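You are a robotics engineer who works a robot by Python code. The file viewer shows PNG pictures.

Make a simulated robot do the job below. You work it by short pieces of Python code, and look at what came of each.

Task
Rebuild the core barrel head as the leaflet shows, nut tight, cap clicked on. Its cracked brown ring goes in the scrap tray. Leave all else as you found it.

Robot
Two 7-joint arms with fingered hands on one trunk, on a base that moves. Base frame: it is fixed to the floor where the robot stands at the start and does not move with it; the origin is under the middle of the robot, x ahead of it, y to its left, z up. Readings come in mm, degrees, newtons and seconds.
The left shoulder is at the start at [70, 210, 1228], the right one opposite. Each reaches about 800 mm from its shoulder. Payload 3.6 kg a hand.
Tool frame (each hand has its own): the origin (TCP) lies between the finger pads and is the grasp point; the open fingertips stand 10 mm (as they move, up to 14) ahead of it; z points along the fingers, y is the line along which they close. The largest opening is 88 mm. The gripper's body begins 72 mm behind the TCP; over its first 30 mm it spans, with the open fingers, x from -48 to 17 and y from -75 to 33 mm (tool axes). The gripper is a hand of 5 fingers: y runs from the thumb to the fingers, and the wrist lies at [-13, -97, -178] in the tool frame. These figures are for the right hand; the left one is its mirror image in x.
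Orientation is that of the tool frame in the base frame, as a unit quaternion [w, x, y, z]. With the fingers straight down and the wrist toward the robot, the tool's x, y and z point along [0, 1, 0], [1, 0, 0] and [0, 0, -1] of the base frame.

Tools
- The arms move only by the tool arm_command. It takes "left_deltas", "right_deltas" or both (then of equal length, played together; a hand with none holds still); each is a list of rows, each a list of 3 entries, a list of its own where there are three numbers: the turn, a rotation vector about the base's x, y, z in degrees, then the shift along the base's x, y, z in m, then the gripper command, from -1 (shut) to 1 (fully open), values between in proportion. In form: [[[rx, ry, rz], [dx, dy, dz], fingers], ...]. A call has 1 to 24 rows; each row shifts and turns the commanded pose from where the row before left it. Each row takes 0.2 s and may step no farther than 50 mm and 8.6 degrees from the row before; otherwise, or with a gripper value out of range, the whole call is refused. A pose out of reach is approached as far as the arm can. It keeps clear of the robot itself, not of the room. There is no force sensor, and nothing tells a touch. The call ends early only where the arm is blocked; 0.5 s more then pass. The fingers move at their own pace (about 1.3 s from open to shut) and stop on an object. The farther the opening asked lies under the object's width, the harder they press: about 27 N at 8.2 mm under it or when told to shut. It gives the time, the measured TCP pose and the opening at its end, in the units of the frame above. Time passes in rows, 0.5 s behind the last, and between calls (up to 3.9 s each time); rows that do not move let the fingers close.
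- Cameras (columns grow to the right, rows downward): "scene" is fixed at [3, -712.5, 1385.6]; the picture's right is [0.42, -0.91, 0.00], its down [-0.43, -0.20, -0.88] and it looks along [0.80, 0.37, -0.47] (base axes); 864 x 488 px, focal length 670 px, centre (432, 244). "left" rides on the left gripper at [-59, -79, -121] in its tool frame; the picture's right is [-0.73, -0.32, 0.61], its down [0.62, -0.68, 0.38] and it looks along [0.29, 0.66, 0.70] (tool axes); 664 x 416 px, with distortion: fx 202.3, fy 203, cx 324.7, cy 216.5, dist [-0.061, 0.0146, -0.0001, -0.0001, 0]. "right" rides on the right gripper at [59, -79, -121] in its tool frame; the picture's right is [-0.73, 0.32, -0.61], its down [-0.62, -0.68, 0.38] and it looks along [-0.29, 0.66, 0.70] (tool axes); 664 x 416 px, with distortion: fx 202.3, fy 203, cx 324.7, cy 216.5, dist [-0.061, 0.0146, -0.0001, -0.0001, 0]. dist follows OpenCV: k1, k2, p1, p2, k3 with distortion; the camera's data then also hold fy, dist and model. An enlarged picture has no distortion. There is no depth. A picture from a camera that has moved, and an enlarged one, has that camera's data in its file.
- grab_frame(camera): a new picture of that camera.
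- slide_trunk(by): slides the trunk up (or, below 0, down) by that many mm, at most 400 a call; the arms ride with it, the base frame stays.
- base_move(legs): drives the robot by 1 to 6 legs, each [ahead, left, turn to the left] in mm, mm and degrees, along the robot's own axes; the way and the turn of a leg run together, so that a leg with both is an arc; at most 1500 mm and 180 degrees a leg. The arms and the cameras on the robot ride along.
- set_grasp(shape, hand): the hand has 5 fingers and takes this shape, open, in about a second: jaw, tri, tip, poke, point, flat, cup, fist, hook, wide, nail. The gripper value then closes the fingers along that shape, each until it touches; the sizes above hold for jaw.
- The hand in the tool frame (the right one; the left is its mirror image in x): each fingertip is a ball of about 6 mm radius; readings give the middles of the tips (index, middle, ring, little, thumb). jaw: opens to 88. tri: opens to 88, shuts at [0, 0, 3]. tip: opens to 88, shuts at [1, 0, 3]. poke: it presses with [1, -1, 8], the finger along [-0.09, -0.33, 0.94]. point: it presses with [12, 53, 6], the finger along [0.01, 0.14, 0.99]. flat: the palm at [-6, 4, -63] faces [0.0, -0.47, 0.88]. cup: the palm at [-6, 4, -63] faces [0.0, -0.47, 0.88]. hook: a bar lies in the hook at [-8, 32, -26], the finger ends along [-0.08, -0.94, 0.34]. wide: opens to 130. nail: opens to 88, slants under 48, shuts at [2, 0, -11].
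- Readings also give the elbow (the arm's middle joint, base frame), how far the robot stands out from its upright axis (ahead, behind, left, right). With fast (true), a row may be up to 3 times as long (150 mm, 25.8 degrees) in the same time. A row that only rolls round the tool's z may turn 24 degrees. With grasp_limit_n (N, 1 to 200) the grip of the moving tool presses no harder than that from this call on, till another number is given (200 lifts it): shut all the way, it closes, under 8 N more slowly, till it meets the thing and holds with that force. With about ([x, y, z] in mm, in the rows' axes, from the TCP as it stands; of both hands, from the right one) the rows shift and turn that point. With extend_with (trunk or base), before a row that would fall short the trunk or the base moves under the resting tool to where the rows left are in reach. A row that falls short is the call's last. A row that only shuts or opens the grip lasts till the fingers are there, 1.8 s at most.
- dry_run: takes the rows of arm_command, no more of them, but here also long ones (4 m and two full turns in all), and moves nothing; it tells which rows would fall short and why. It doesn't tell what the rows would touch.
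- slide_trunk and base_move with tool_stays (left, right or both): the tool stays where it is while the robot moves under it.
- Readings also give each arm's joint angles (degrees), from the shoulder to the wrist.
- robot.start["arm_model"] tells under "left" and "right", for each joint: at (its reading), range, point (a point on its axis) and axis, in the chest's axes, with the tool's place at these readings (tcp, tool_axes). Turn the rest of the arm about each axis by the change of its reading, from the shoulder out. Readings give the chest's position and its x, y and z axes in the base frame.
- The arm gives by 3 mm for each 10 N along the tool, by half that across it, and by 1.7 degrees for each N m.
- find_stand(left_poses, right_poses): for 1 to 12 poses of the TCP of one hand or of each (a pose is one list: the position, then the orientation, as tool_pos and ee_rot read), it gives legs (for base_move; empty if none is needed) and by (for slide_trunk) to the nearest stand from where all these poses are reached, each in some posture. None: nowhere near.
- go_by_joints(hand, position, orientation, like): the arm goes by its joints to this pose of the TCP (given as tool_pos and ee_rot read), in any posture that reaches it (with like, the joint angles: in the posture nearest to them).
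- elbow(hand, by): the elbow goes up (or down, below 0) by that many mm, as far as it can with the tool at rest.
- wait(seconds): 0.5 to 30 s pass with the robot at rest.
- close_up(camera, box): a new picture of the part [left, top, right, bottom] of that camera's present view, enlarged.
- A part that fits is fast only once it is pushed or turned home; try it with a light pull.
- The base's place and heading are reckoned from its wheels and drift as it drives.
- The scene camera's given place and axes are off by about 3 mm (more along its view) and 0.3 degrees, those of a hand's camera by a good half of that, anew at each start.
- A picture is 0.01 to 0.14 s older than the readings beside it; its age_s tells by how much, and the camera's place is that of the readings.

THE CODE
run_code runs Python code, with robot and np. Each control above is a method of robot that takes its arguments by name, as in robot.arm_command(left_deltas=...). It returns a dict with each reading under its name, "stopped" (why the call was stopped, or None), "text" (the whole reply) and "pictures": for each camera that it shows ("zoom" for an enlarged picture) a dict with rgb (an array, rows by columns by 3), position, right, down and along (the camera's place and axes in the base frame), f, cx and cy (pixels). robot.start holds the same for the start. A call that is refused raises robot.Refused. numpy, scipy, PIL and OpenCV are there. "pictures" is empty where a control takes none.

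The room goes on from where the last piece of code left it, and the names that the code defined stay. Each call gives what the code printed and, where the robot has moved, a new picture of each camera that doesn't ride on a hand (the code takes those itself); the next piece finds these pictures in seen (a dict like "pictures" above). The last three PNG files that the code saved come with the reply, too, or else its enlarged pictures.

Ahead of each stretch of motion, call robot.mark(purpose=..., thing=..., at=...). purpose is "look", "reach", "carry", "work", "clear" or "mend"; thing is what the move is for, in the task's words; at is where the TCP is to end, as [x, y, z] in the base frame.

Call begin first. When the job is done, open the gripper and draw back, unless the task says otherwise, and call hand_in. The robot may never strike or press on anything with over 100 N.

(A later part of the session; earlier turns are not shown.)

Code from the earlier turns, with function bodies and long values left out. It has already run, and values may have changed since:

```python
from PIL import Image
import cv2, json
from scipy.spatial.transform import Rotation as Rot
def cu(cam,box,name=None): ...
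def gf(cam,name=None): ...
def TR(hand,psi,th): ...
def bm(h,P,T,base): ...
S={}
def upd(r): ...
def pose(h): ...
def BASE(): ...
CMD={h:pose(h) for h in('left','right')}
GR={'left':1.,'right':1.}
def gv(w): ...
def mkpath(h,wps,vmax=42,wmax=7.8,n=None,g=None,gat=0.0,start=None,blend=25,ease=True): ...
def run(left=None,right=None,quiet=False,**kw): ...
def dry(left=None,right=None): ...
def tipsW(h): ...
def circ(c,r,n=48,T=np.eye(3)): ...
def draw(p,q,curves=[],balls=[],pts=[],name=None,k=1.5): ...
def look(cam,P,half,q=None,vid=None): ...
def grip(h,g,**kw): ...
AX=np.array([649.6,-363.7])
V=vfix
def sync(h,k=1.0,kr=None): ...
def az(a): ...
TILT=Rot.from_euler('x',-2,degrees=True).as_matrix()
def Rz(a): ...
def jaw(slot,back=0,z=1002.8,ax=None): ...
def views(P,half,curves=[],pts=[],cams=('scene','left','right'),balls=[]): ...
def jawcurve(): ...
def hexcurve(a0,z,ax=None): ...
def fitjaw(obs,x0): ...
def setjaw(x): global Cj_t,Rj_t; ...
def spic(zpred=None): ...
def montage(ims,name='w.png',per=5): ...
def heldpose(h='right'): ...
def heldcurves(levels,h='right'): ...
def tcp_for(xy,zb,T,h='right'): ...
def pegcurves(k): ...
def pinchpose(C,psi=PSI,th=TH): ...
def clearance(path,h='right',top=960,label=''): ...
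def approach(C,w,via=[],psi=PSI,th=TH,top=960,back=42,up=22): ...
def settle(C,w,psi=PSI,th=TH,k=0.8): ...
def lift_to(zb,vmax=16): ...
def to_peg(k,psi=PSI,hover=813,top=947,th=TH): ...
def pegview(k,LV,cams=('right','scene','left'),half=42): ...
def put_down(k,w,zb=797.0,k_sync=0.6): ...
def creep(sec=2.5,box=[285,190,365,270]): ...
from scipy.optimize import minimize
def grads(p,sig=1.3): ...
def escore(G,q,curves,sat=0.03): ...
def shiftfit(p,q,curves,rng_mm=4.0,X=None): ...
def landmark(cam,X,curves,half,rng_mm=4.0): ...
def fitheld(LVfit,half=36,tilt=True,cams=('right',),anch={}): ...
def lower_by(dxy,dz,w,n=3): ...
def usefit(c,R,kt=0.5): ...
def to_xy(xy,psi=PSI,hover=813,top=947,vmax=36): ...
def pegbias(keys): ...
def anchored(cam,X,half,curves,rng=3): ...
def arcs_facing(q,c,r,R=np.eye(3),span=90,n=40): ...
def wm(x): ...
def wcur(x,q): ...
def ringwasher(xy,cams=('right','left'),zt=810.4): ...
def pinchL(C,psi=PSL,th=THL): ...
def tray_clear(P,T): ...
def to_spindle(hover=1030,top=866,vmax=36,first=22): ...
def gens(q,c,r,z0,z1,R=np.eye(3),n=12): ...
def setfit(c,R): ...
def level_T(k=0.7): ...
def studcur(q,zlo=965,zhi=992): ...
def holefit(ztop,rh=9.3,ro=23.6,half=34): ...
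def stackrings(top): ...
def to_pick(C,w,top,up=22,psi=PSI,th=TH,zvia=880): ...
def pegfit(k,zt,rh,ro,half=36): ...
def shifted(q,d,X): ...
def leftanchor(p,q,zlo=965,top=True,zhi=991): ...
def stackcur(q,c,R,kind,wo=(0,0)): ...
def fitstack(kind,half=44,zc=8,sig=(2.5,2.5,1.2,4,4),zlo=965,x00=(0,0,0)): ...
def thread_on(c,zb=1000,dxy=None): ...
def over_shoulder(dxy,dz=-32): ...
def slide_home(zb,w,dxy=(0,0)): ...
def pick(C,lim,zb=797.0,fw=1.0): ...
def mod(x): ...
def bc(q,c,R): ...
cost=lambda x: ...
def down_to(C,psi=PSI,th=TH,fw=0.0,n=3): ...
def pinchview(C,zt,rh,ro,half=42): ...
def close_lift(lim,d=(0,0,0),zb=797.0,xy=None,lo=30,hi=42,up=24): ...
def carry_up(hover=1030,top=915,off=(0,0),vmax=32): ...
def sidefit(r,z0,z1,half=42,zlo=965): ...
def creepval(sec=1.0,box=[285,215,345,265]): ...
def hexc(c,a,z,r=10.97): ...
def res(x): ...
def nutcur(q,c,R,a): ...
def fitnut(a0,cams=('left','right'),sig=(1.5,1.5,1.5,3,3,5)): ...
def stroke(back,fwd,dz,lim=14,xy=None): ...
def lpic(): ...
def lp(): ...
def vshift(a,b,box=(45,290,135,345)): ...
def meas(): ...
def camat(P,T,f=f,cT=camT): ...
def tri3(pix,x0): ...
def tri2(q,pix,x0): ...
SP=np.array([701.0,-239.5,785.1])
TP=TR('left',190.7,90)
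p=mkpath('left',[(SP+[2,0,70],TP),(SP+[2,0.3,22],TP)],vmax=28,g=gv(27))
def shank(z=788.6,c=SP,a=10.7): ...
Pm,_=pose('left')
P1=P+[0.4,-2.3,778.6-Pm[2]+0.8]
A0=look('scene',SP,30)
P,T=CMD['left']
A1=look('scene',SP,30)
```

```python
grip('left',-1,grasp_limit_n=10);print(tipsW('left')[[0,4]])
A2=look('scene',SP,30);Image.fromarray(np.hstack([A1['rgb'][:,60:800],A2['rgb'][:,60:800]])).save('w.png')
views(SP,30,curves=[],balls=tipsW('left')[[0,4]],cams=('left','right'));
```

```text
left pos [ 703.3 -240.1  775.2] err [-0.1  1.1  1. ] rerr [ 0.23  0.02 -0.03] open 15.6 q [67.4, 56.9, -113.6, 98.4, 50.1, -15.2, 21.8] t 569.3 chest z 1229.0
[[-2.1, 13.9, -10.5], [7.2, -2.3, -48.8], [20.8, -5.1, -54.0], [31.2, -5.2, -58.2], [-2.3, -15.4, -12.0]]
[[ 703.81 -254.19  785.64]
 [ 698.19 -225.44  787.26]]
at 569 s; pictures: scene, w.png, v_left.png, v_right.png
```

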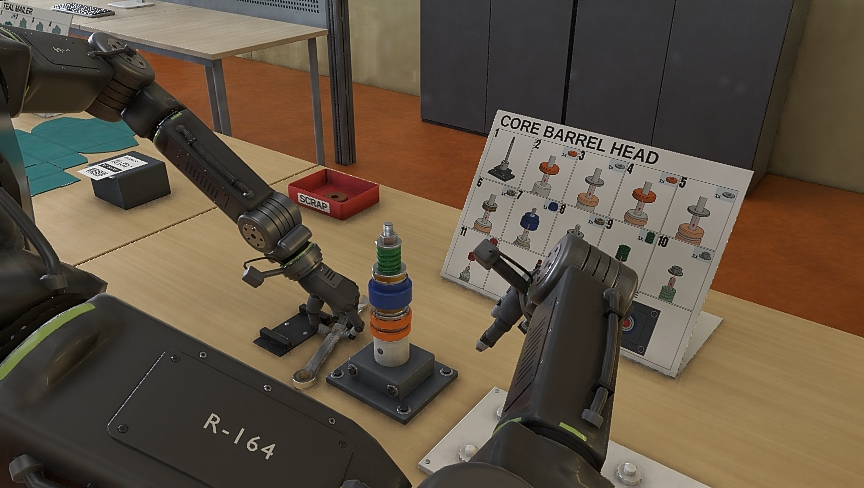

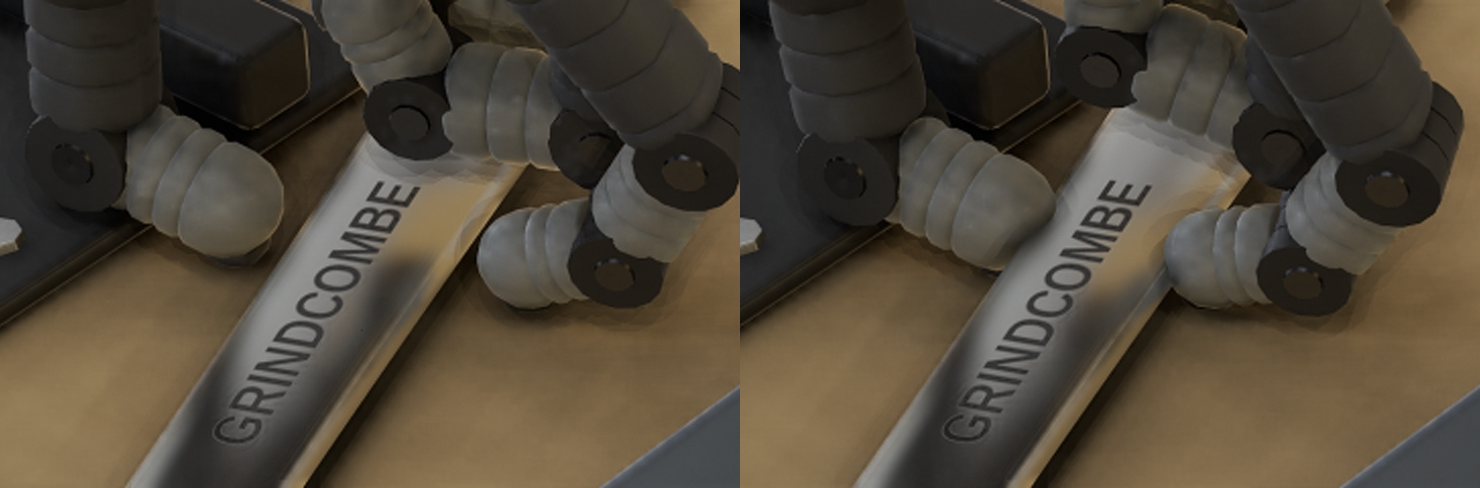

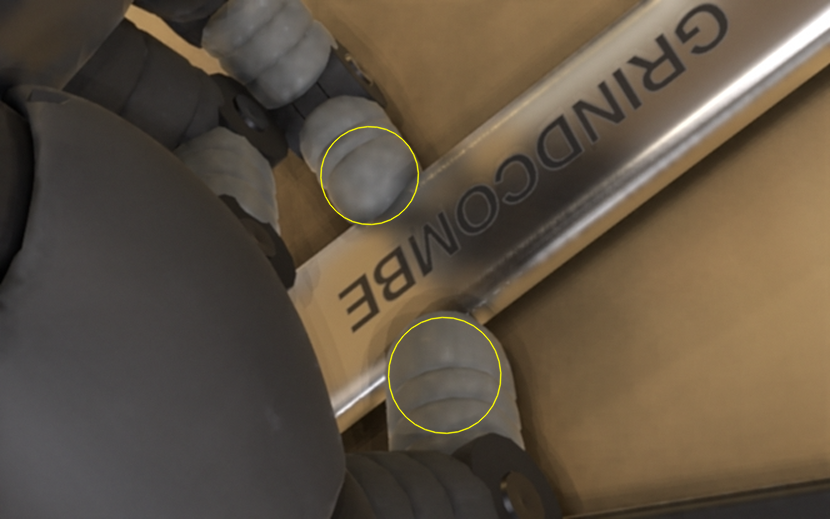

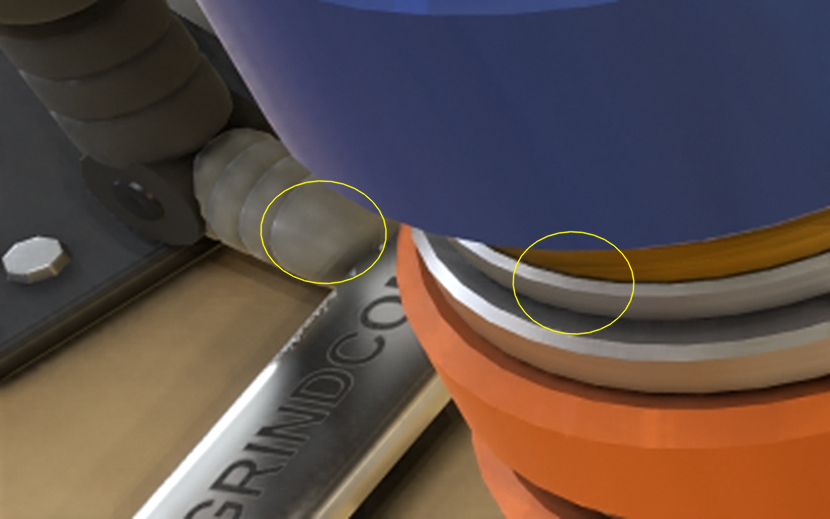

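```python
robot.mark(purpose='carry',thing='spanner',at=[560,-370,995])
P,T=CMD['left'];run(left=[(P+[0,0,z],T,-1) for z in(4,10,18,24)]);print(S['left_fingertips'])
views(np.r_[SP[:2],805],110,cams=('scene','right','left'));
```

```text
left pos [ 704.4 -241.7  798. ] err [ 1.  -0.5 -0.2] rerr [ 0.23  0.02 -0.03] open 13.2 q [71.1, 58.9, -114.5, 102.2, 52.7, -17.5, 20.5] t 570.6 chest z 1228.9
[[-1.4, 11.9, -9.9], [7.2, -2.3, -48.8], [21.0, -4.0, -55.0], [31.3, -4.1, -58.8], [-1.8, -15.6, -10.5]]
at 571 s; pictures: scene, v_scene.png, v_right.png, v_left.png
```

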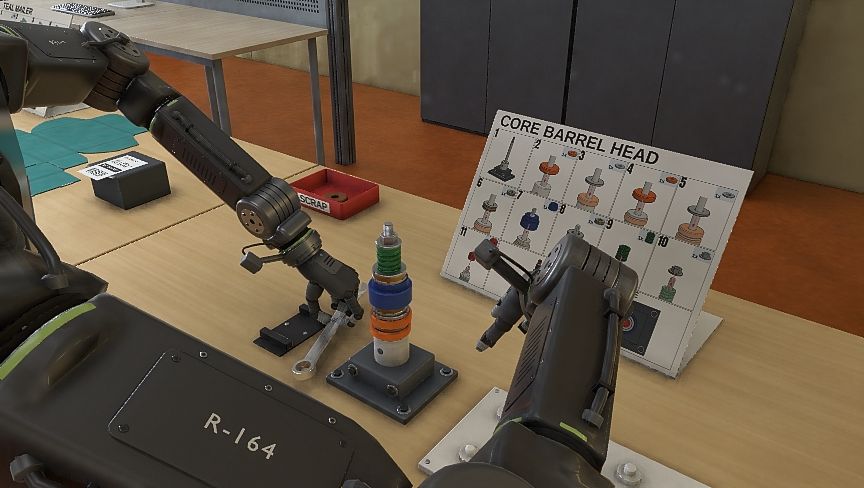

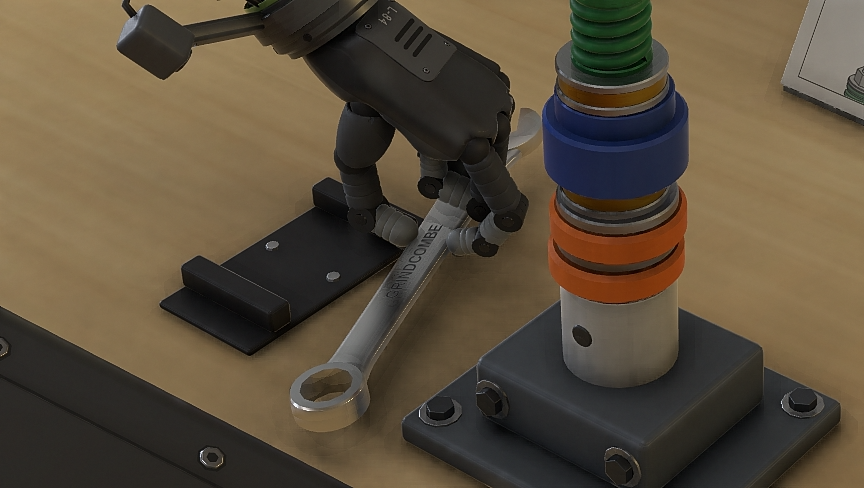

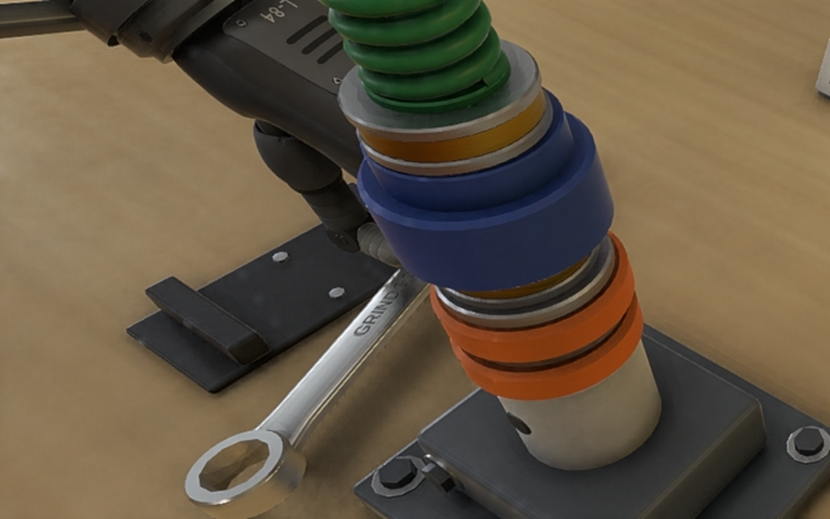

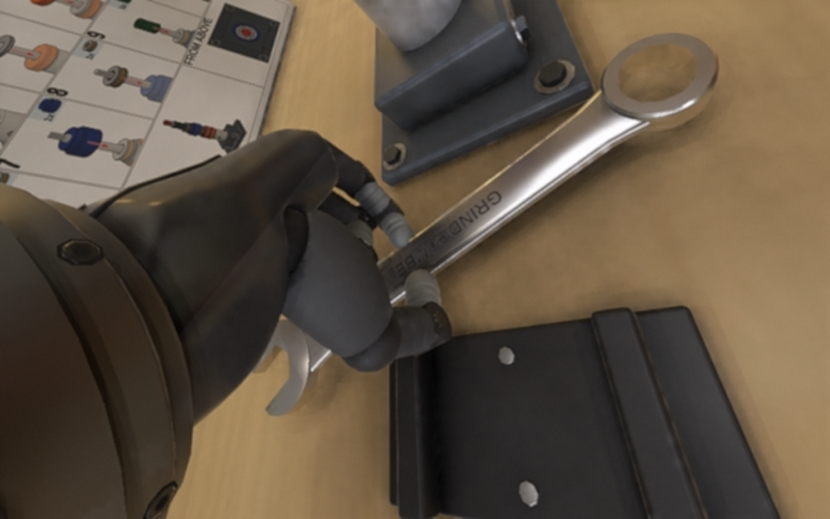

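```python
def ringfit(x0,cams=('scene','left','right'),anch=None,sig=(2,2,3,3,3)):
    data=[]
    for c in cams:
        p=look(c,np.array(x0[:3]),28);q=V(p);data.append((p,q,grads(p)))
    def cur(x):
        R=Rot.from_rotvec(np.radians([x[3],x[4],0])).as_matrix();return [circ(x[:3],r,60,R) for r in(14.7,10.7)]
    cost=lambda x:-sum(escore(G,q,cur(x)) for p,q,G in data)
    rng=np.random.default_rng(1);X0=np.array(x0)+rng.normal(size=(1500,5))*sig;cs=np.array([cost(x) for x in X0]);best=None
    for a in X0[np.argsort(cs)[:8]]:
        s=minimize(cost,a,method='Nelder-Mead',options=dict(xatol=.03,fatol=1e-4,maxfev=600,initial_simplex=a+np.r_[np.zeros((1,5)),np.diag([.5,.5,.5,2,2])]))
        if best is None or s.fun<best.fun: best=s
    montage([cv2.resize(draw(p,q,curves=cur(best.x),k=1.0),(560,340)) for p,q,G in data],'w.png');print('ring',best.x,round(-best.fun,2));return best.x
rx=ringfit([594,-261,813,0,0],sig=(2.5,2.5,4,3,3))
a=cu('left',[280,190,380,270],'l.png');b_=look('scene',np.r_[SP[:2],808],30);Image.fromarray(b_['rgb']).save('s.png')
```

```text
ring [ 592.74 -258.12  809.2    -6.77   -2.84] 1.54
at 571 s; pictures: w.png, l.png, s.png
```

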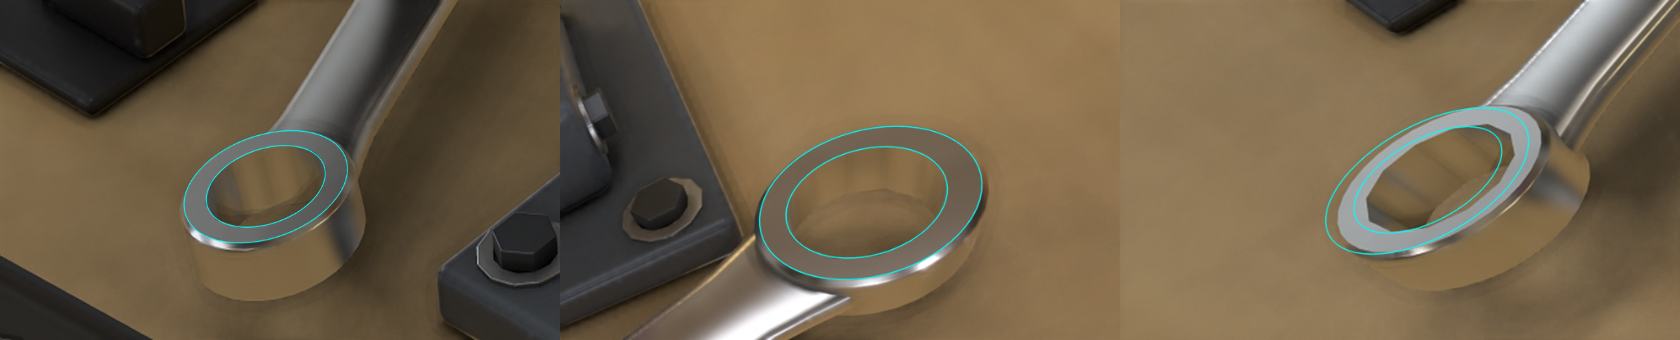

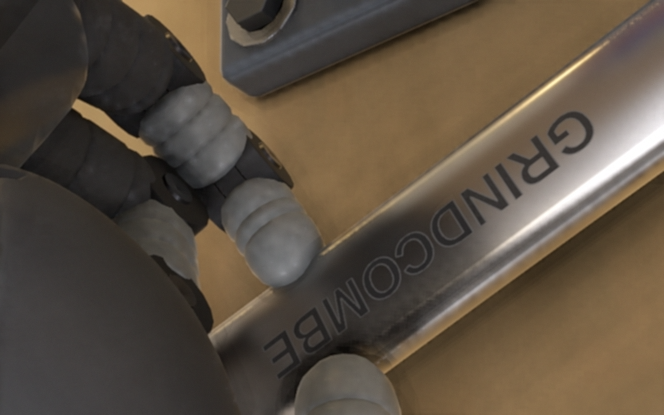

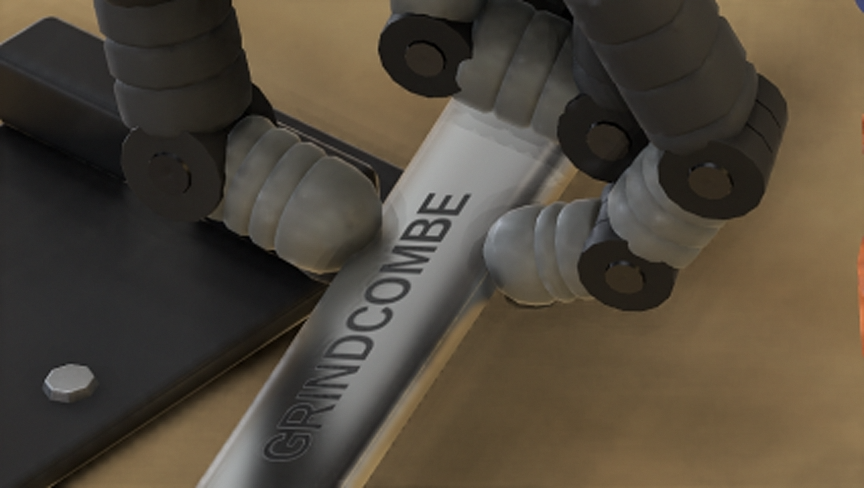

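```python
P,T=pose('left')
# spanner frame in the tool: origin ring mid-plane centre, x toward the jaw
ringmid=rx[:3]-6*Rot.from_rotvec(np.radians([rx[3],rx[4],0])).as_matrix()[:,2]
pinch=tipsW('left')[[0,4]].mean(0)+[0,0,-1.5]
ex=pinch-ringmid;print('s of pinch',np.linalg.norm(ex),'az',np.degrees(np.arctan2(ex[1],ex[0])),'pitch',np.degrees(np.arcsin(ex[2]/np.linalg.norm(ex))));ex/=np.linalg.norm(ex)
ez=Rot.from_rotvec(np.radians([rx[3],rx[4],0])).as_matrix()[:,2];ez=ez-ex*(ez@ex);ez/=np.linalg.norm(ez);Rs=np.c_[ex,np.cross(ez,ex),ez]
SPH=(T.T@(ringmid-P),T.T@Rs)
def span_tcp(ring,a,z):
    Tt=Rz(a)@SPH[1].T;return np.r_[ring[:2],z]-Tt@SPH[0],Tt
REST=np.array([586.2,-158.2])
Pt,Tt=span_tcp(REST,-11.2,799.5);print(Pt,Tt.round(2),bm('left',Pt,Tt,BASE()))
def spancur(P,T):
    o=P+T@SPH[0];R=T@SPH[1];return [circ(o+R@[0,0,6],14.7,40,R)]+[o+np.array([[20,sg*9,0],[175,sg*9,0]])@R.T for sg in(1,-1)]
f=gf('scene');views(np.array([690,-180,797.]),125,curves=spancur(Pt,Tt)+spancur(P,T),cams=('scene','right'));
```

```text
s of pinch 111.0722687976699 az 9.649020140785037 pitch 1.7837882630689852
[ 696.36 -180.7   790.59] [[ 0.98 -0.18 -0.01]
 [-0.17 -0.98  0.13]
 [-0.03 -0.13 -0.99]] 45
at 571 s; pictures: v_scene.png, v_right.png
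```

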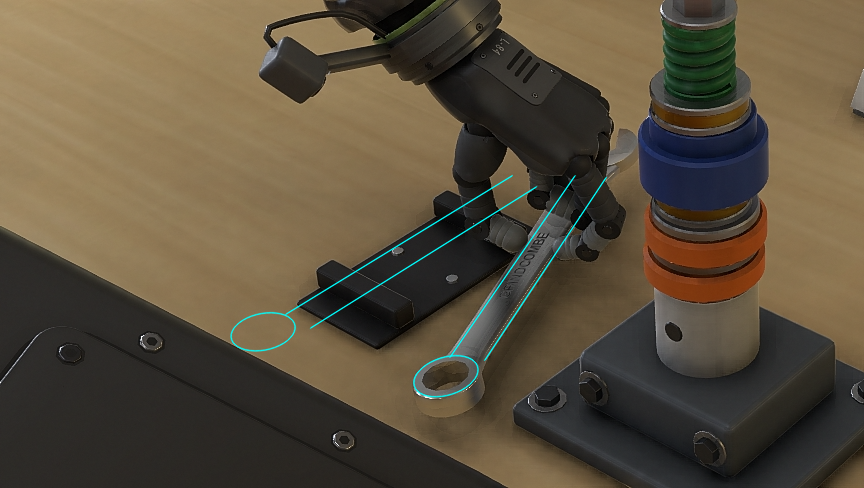

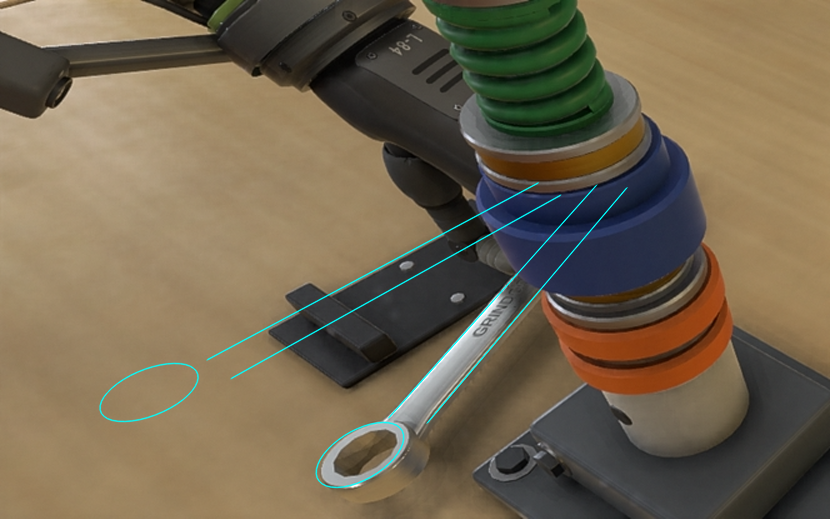

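```python
robot.mark(purpose='mend',thing='spanner',at=list(Pt))
Tt2=Rot.from_rotvec(0.2*Rot.from_matrix(TR('left',168.8+1,90)@Tt.T).as_rotvec()).as_matrix()@Tt
P0,T0=CMD['left']
p=mkpath('left',[(P0+[0,3,8],T0),(Pt+[0,-4,14],Tt2),(Pt+[0,0,6],Tt2)],vmax=14,wmax=4);run(left=p);print(S['left_fingertips'])
rx=ringfit([*REST,811.5,0,0],cams=('scene','left'),sig=(2,2,3,3,3))
views(np.array([690,-180,800.]),118,curves=spancur(*pose('left')),cams=('scene','left'));
```

```text
left pos [ 697.  -180.   795.2] err [ 0.64  0.7  -1.39] rerr [0.21 0.34 0.24] open 12.7 q [80.6, 62.6, -124.9, 99.9, 107.5, -23.1, -48.2] t 572.6 chest z 1226.4
[[-2.3, 12.9, -10.7], [7.2, -2.3, -48.8], [21.0, -4.0, -55.0], [31.3, -4.1, -58.8], [-1.8, -15.6, -10.5]]
ring [ 586.51 -158.22  806.89   -3.36   -1.76] 1.48
at 573 s; pictures: scene, w.png, v_scene.png, v_left.png
```

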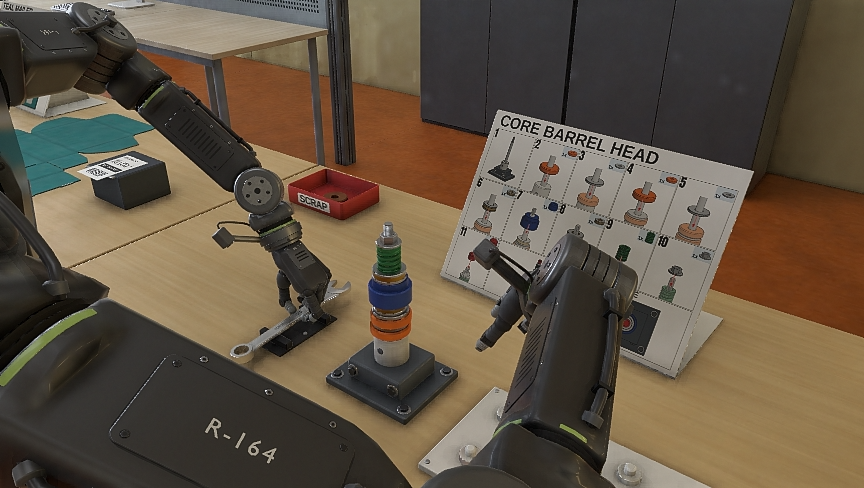

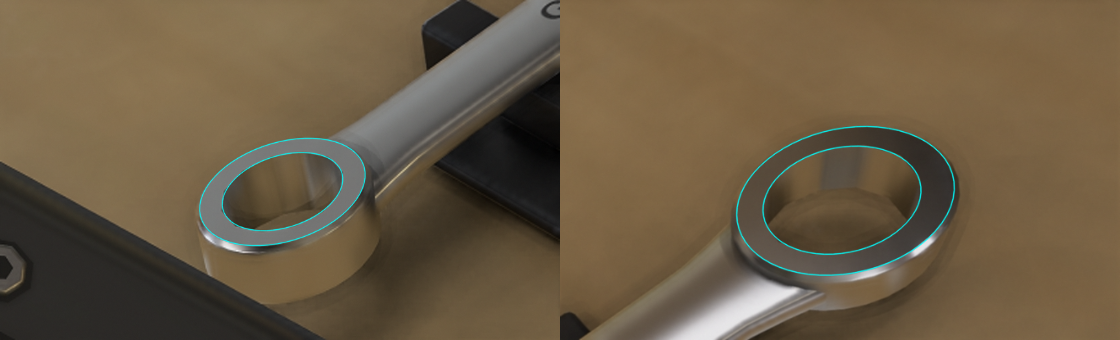

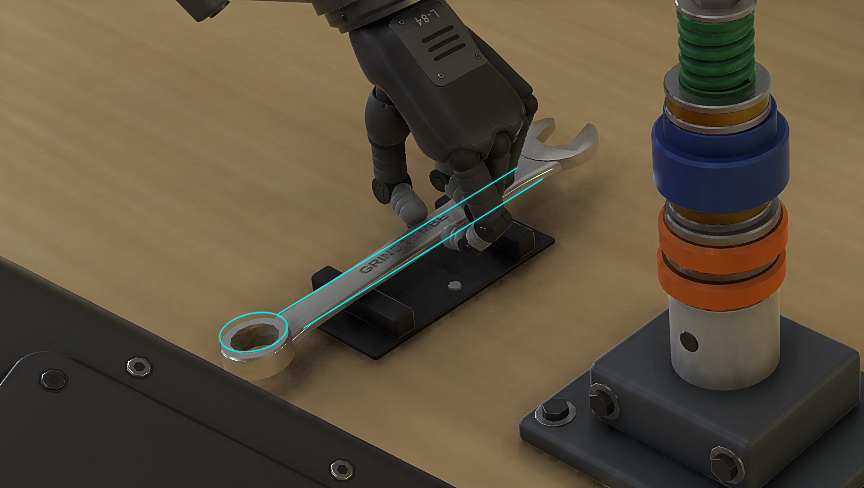

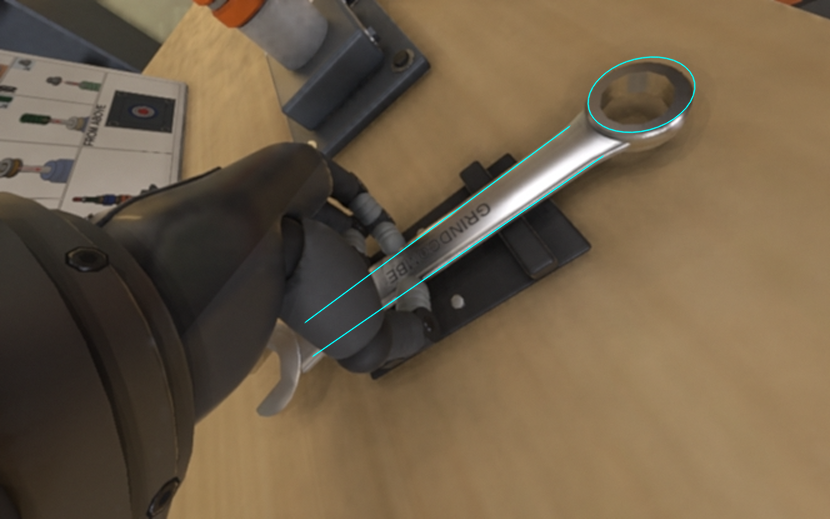

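```python
P,T=CMD['left'];P1=P+[0,0,-5]
run(left=mkpath('left',[(P1,T)],n=2)+[(P1,T,-1),(P1,T,gv(36))],quiet=True)
print(globals().get('TILT'))
TG=TR('left',168.8,90)@Rot.from_euler('x',-2,degrees=True).as_matrix()
SG=np.r_[REST+109*az(-11.2)[:2],801.3];print(SG)
robot.mark(purpose='reach',thing='spanner',at=list(SG))
run(left=mkpath('left',[(P1+[0,0,16],T),(SG+[0,0,24],TG)],vmax=14,wmax=4))
upd(robot.set_grasp(shape='tri',hand='left'));GR['left']=1.0
rx=ringfit([*REST,804.8,0,0],cams=('scene','left'),sig=(2,2,2,2,2))
pl=look('left',SG,45);psn=look('scene',SG,45);Image.fromarray(pl['rgb']).save('l.png');Image.fromarray(psn['rgb']).save('s.png')
```

```text
[[ 1.   -0.    0.  ]
 [ 0.    1.    0.03]
 [-0.   -0.03  1.  ]]
[ 693.12 -179.37  801.3 ]
left pos [ 693.6 -179.7  824.9] err [ 0.48 -0.33 -0.4 ] rerr [ 0.04  0.03 -0.16] open 37.8 q [75.9, 69.9, -116.2, 103.5, 118.2, -23.9, -64.0] t 576.4 chest z 1226.4
ring [ 585.36 -163.17  804.98   -1.68   -0.28] 1.12
at 583 s; pictures: scene, w.png, l.png, s.png
```

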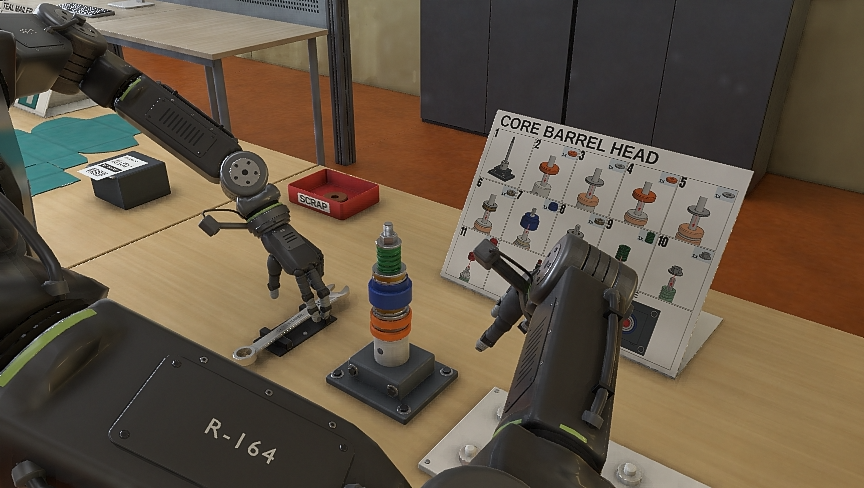

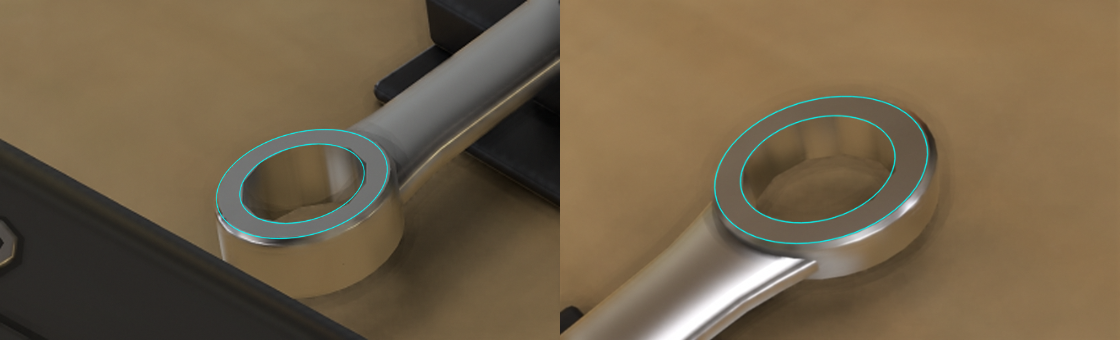

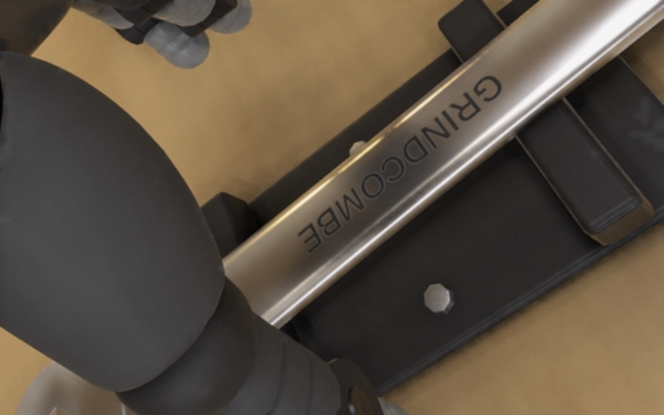

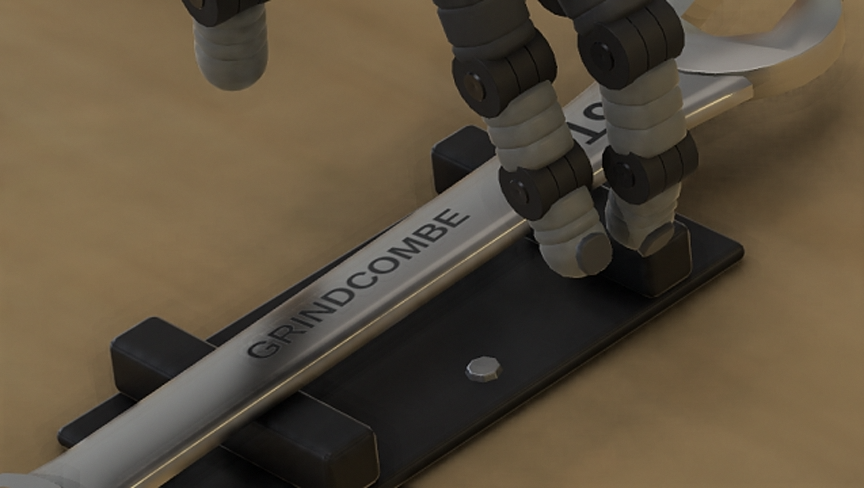

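```python
qq={'scene':V(psn),'left':V(pl)};Lt=[]
for n,a,b_ in [('G',(264,349),(485,91)),('O',(386,266),(352,201)),('E',(452,220),(311,239))]:
    x,f_=tri2(qq,{'scene':a,'left':b_},np.array([690,-180,802.]));print(n,x,f_,np.hypot(*(x[:2]-rx[:2])));Lt.append(x)
d=Lt[-1]-rx[:3];a_=np.degrees(np.arctan2(d[1],d[0]));print(a_)
SG=np.r_[rx[:2]+107.5*az(a_)[:2],801.3];TG=TR('left',180+a_,90)@TILT;print(SG)
robot.mark(purpose='reach',thing='spanner',at=list(SG))
sync('left',0.5,0.5);p=mkpath('left',[(SG+[0,0,12],TG),(SG,TG)],vmax=9,g=gv(34));run(left=p);print(tipsW('left')[[0,1,4]],S['left_fingertips'])
views(SG,36,balls=tipsW('left')[[0,1,4]],cams=('scene','left'));
```

```text
G [ 651.3 -172.2  801.9] [-0.31  0.19 -0.35  0.05] 66.55800265490416
O [ 685.7 -175.9  801.2] [ 1.22 -1.1   1.65 -0.24] 101.14689379580162
E [ 700.3 -178.3  801.3] [-0.54  0.55 -0.77  0.1 ] 115.93412259991729
-7.497955252974422
[ 691.94 -177.2   801.3 ]
left pos [ 691.1 -177.7  800.7] err [-0.84 -0.5  -0.6 ] rerr [-0.06  0.1  -0.19] open 34.6 q [72.0, 68.4, -116.4, 101.8, 117.7, -18.6, -62.5] t 584.8 chest z 1226.4
[[ 681.3  -198.69  798.01]
 [ 695.38 -200.57  798.39]
 [ 693.98 -157.07  798.25]] [[-6.9, 22.0, 3.5], [7.3, 22.0, 3.1], [21.5, -6.5, -46.3], [30.9, -6.7, -53.4], [0.1, -20.9, 1.7]]
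at 585 s; pictures: scene, v_scene.png, v_left.png
```

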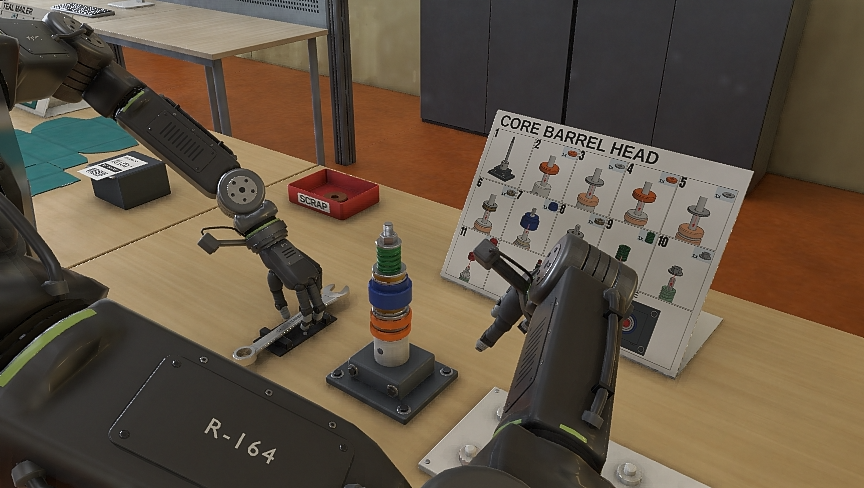

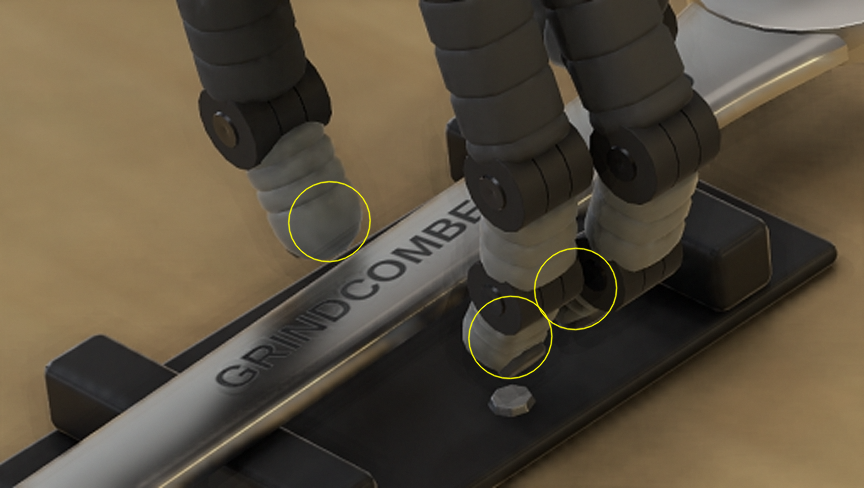

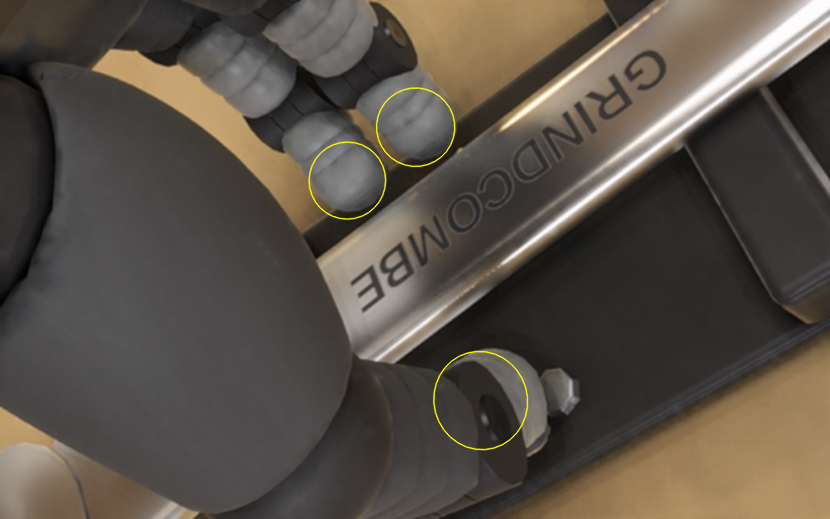

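```python
grip('left',-1,grasp_limit_n=16);print(tipsW('left')[[0,1,4]])
robot.mark(purpose='carry',thing='spanner',at=[560,-370,1005])
P,T=CMD['left'];run(left=[(P+[0,0,z],T,-1) for z in(4,11,20,25)]);print(S['left_fingertips'])
rx2=ringfit([rx[0],rx[1],829.5,0,0],cams=('scene','left'),sig=(2,2,4,4,3))
views(SG+[0,0,24],36,balls=tipsW('left')[[0,1,4]],cams=('scene','left'));
```

```text
left pos [ 691.1 -177.8  800.6] err [-0.84 -0.6  -0.7 ] rerr [-0.06  0.1  -0.3 ] open 16.2 q [72.0, 68.4, -116.4, 101.8, 117.7, -18.6, -62.5] t 586.4 chest z 1226.4
[[-7.0, 14.7, 3.2], [7.8, 14.9, 3.0], [20.1, -6.3, -50.6], [30.5, -6.7, -55.8], [0.4, -13.3, 2.2]]
[[ 682.15 -191.52  797.94]
 [ 696.79 -193.72  798.13]
 [ 693.28 -164.76  797.92]]
left pos [ 692.4 -177.1  826.3] err [ 0.46  0.1  -0.  ] rerr [-0.06  0.1  -0.3 ] open 16.2 q [76.5, 70.9, -117.4, 105.4, 113.5, -21.2, -56.9] t 587.7 chest z 1226.4
[[-7.0, 14.7, 3.2], [7.8, 14.9, 3.0], [21.6, -4.8, -54.9], [31.5, -5.0, -58.8], [0.4, -13.3, 2.2]]
ring [ 586.79 -163.8   830.67   -0.09    0.08] 1.23
at 588 s; pictures: scene, w.png, v_scene.png, v_left.png
```

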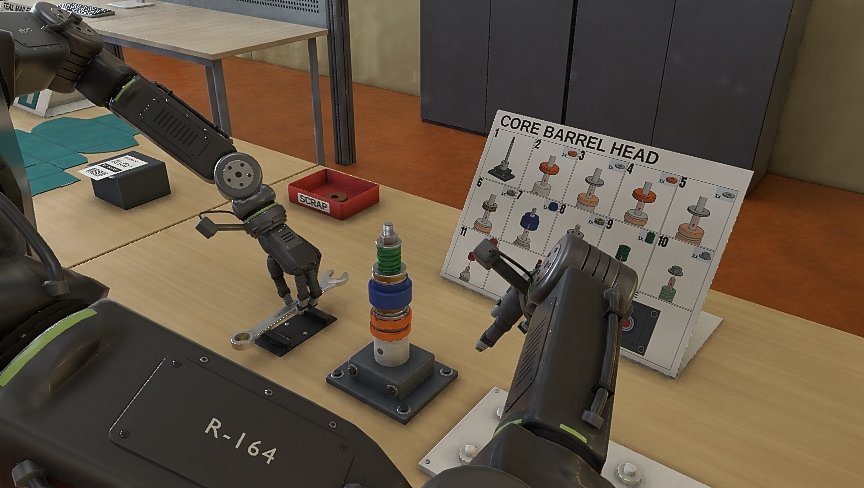

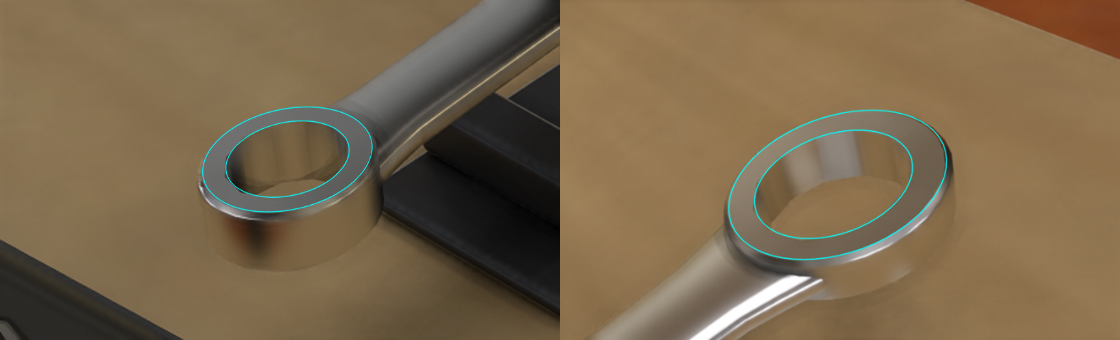

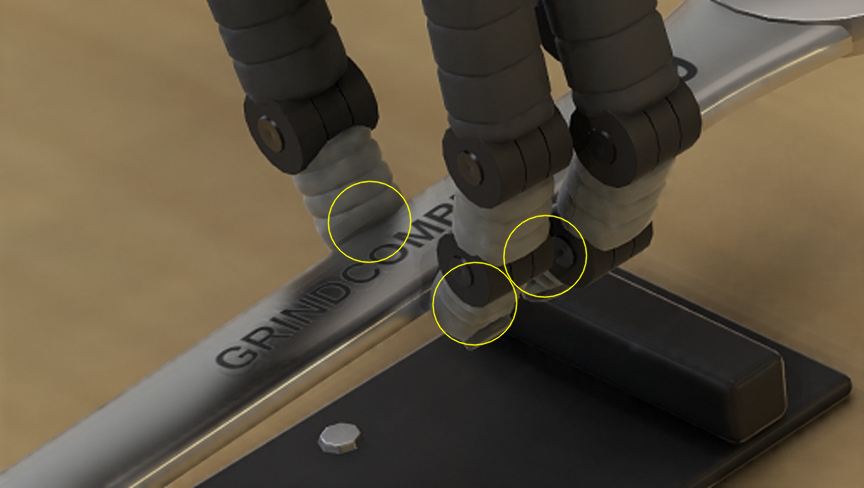

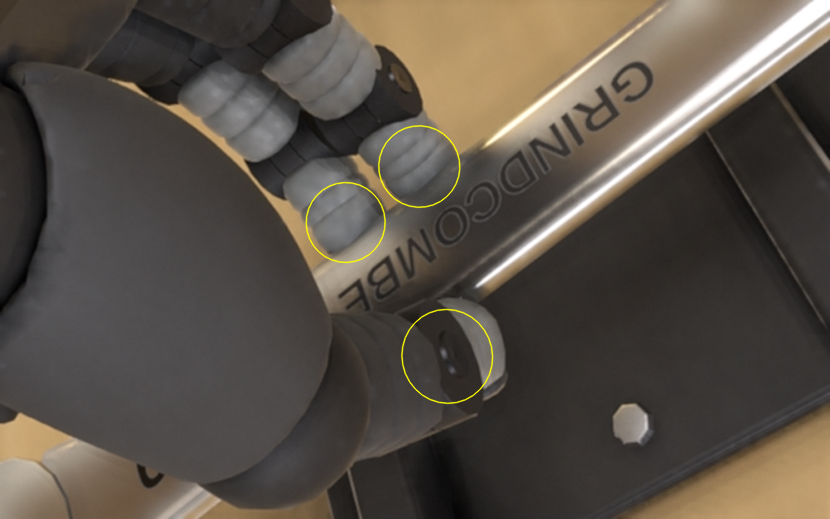

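```python
P,T=pose('left');pin=tipsW('left');mid=(pin[[0,1]].mean(0)+pin[4])/2;d=mid-rx2[:3];aS=np.degrees(np.arctan2(d[1],d[0]));print('axis',aS)
aS=0.5*aS+0.5*a_
Cj=np.r_[rx2[:2],rx2[2]-6]+201*az(aS);Cj[2]=824.0;Cj_t=T.T@(Cj-P);Rj_t=T.T@Rz(aS+15)
J={c:look(c,Cj,28) for c in('scene','left')}
for c in J: draw(J[c],V(J[c]),curves=[jawcurve()],name='j_'+c+'.png',k=1.0)
SL=-3.7;P1,T1=jaw(SL,38);print(P1,bm('left',P1,T1,BASE()))
P0,T0=CMD['left']
p=mkpath('left',[(P0+[-8,0,45],T0),(P1+[25,95,0],T1),(P1+[-2,25,0],T1),(P1,T1)],vmax=26,wmax=4)
dm=min(np.hypot(*((a+b@Cj_t)[:2]-AX)) for a,b,g in p);print('jaw nearest to axis',dm);dry(left=p);pJ=p
```

```text
axis -7.636233954142195
[ 522.34 -330.25 1005.1 ] 9
jaw nearest to axis 37.99999999999997
15 rows: every row is in reach
left fingertips at the last pose, as now bent (base frame): [[511.0, -341.0, 1003.0], [525.0, -346.0, 1003.0], [544.0, -330.0, 1060.0], [554.0, -333.0, 1064.0], [526.0, -318.0, 1003.0]]
at 588 s; pictures: scene, j_scene.png, j_left.png
```

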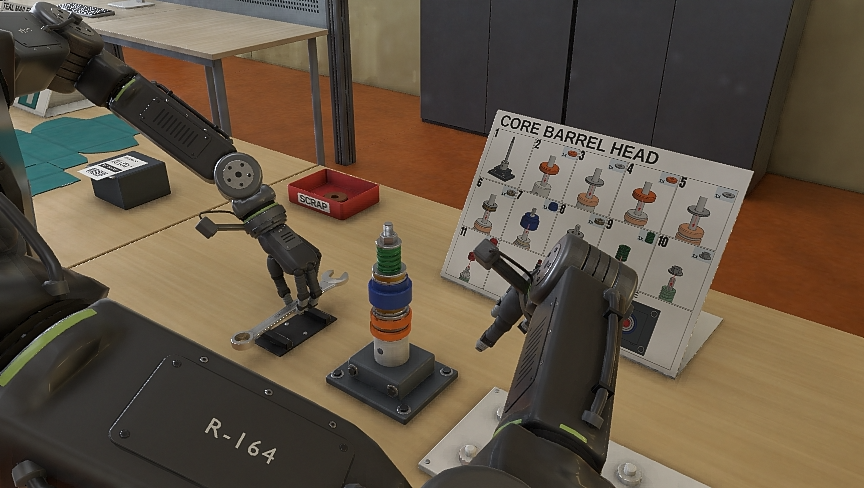

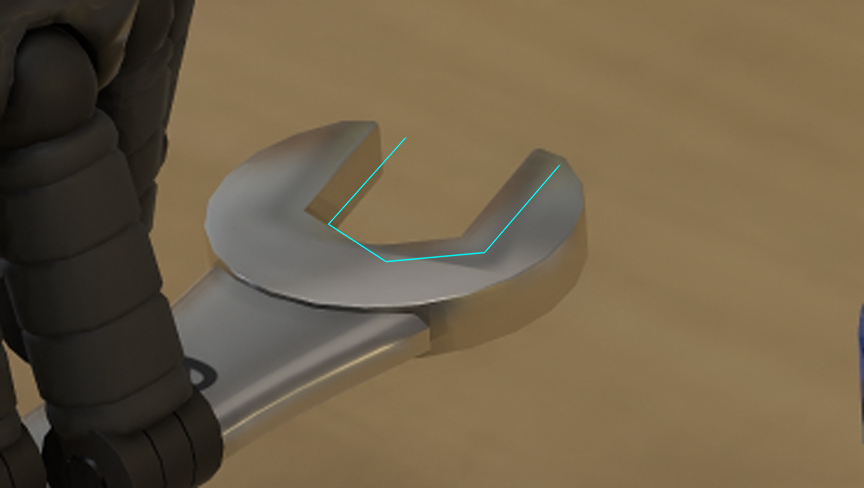

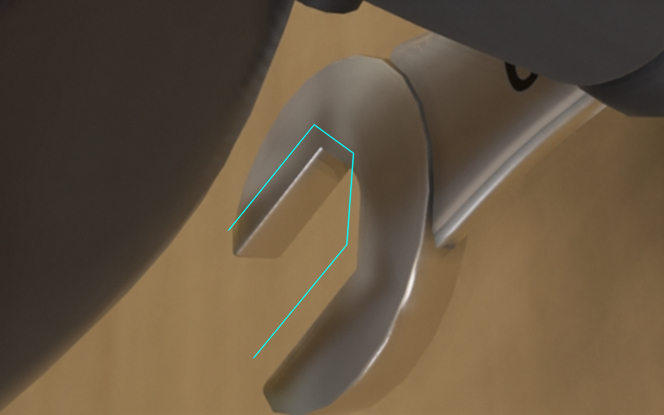

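```python
x=fitjaw([(V(J['scene']),{'tipL':(378,122),'inL':(305,210),'apex':(368,246),'inR':(463,237),'tipR':(537,150)}),(V(J['left']),{'tipR':(236,253),'inR':(321,148),'inL':(359,268),'tipL':(263,390)})],np.r_[Cj,8,0,0])
setjaw(x);print([(s,bm('left',*jaw(s),BASE())) for s in(-3.7,-10,-15,-20,-25,-30,-40)])
P1,T1=jaw(SL,36);P0,T0=CMD['left']
p=mkpath('left',[(P0+[-8,0,45],T0),(P1+[25,95,0],T1),(P1+[-2,25,0],T1),(P1,T1)],vmax=26,wmax=4)
r=dry(left=p)
if 'every row is in reach' in r['text']:
    robot.mark(purpose='carry',thing='spanner',at=list(jaw(SL)[0]))
    run(left=p);print(S['left_fingertips'])
    def jviews(half=34,cams=('scene','left','right')):
        P,T=pose('left');C=P+T@Cj_t;X=(C+np.r_[AX,1005])/2;J={}
        for c in cams:
            J[c]=look(c,X,half);draw(J[c],V(J[c]),curves=[jawcurve(),hexcurve(NA,1007.1),circ(np.r_[AX,1021.7],4.6)],name='j_'+c+'.png',k=1.0)
        return J
    NA=-3.7;J=jviews(38)
```

```text
jaw [ 786.21 -186.79  823.92    8.67    0.86    0.12] rms 0.7351144849833529
[(-3.7, 15), (-10, 17), (-15, 19), (-20, 21), (-25, 23), (-30, 25), (-40, 26)]
15 rows: every row is in reach
left fingertips at the last pose, as now bent (base frame): [[513.0, -342.0, 1002.0], [527.0, -347.0, 1002.0], [546.0, -332.0, 1059.0], [555.0, -335.0, 1064.0], [528.0, -319.0, 1002.0]]
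left pos [ 524.9 -333.5 1005.3] err [ 0.8  -1.69  0.97] rerr [-0.01  0.07  0.  ] open 15.8 q [98.0, 49.2, -109.7, 134.4, 74.6, -38.4, 14.0] t 592.0 chest z 1229.3
[[-7.0, 14.7, 3.2], [7.8, 14.9, 3.0], [20.2, -4.2, -55.2], [31.5, -5.0, -58.8], [0.4, -13.3, 2.2]]
at 592 s; pictures: scene, j_scene.png, j_left.png, j_right.png
```

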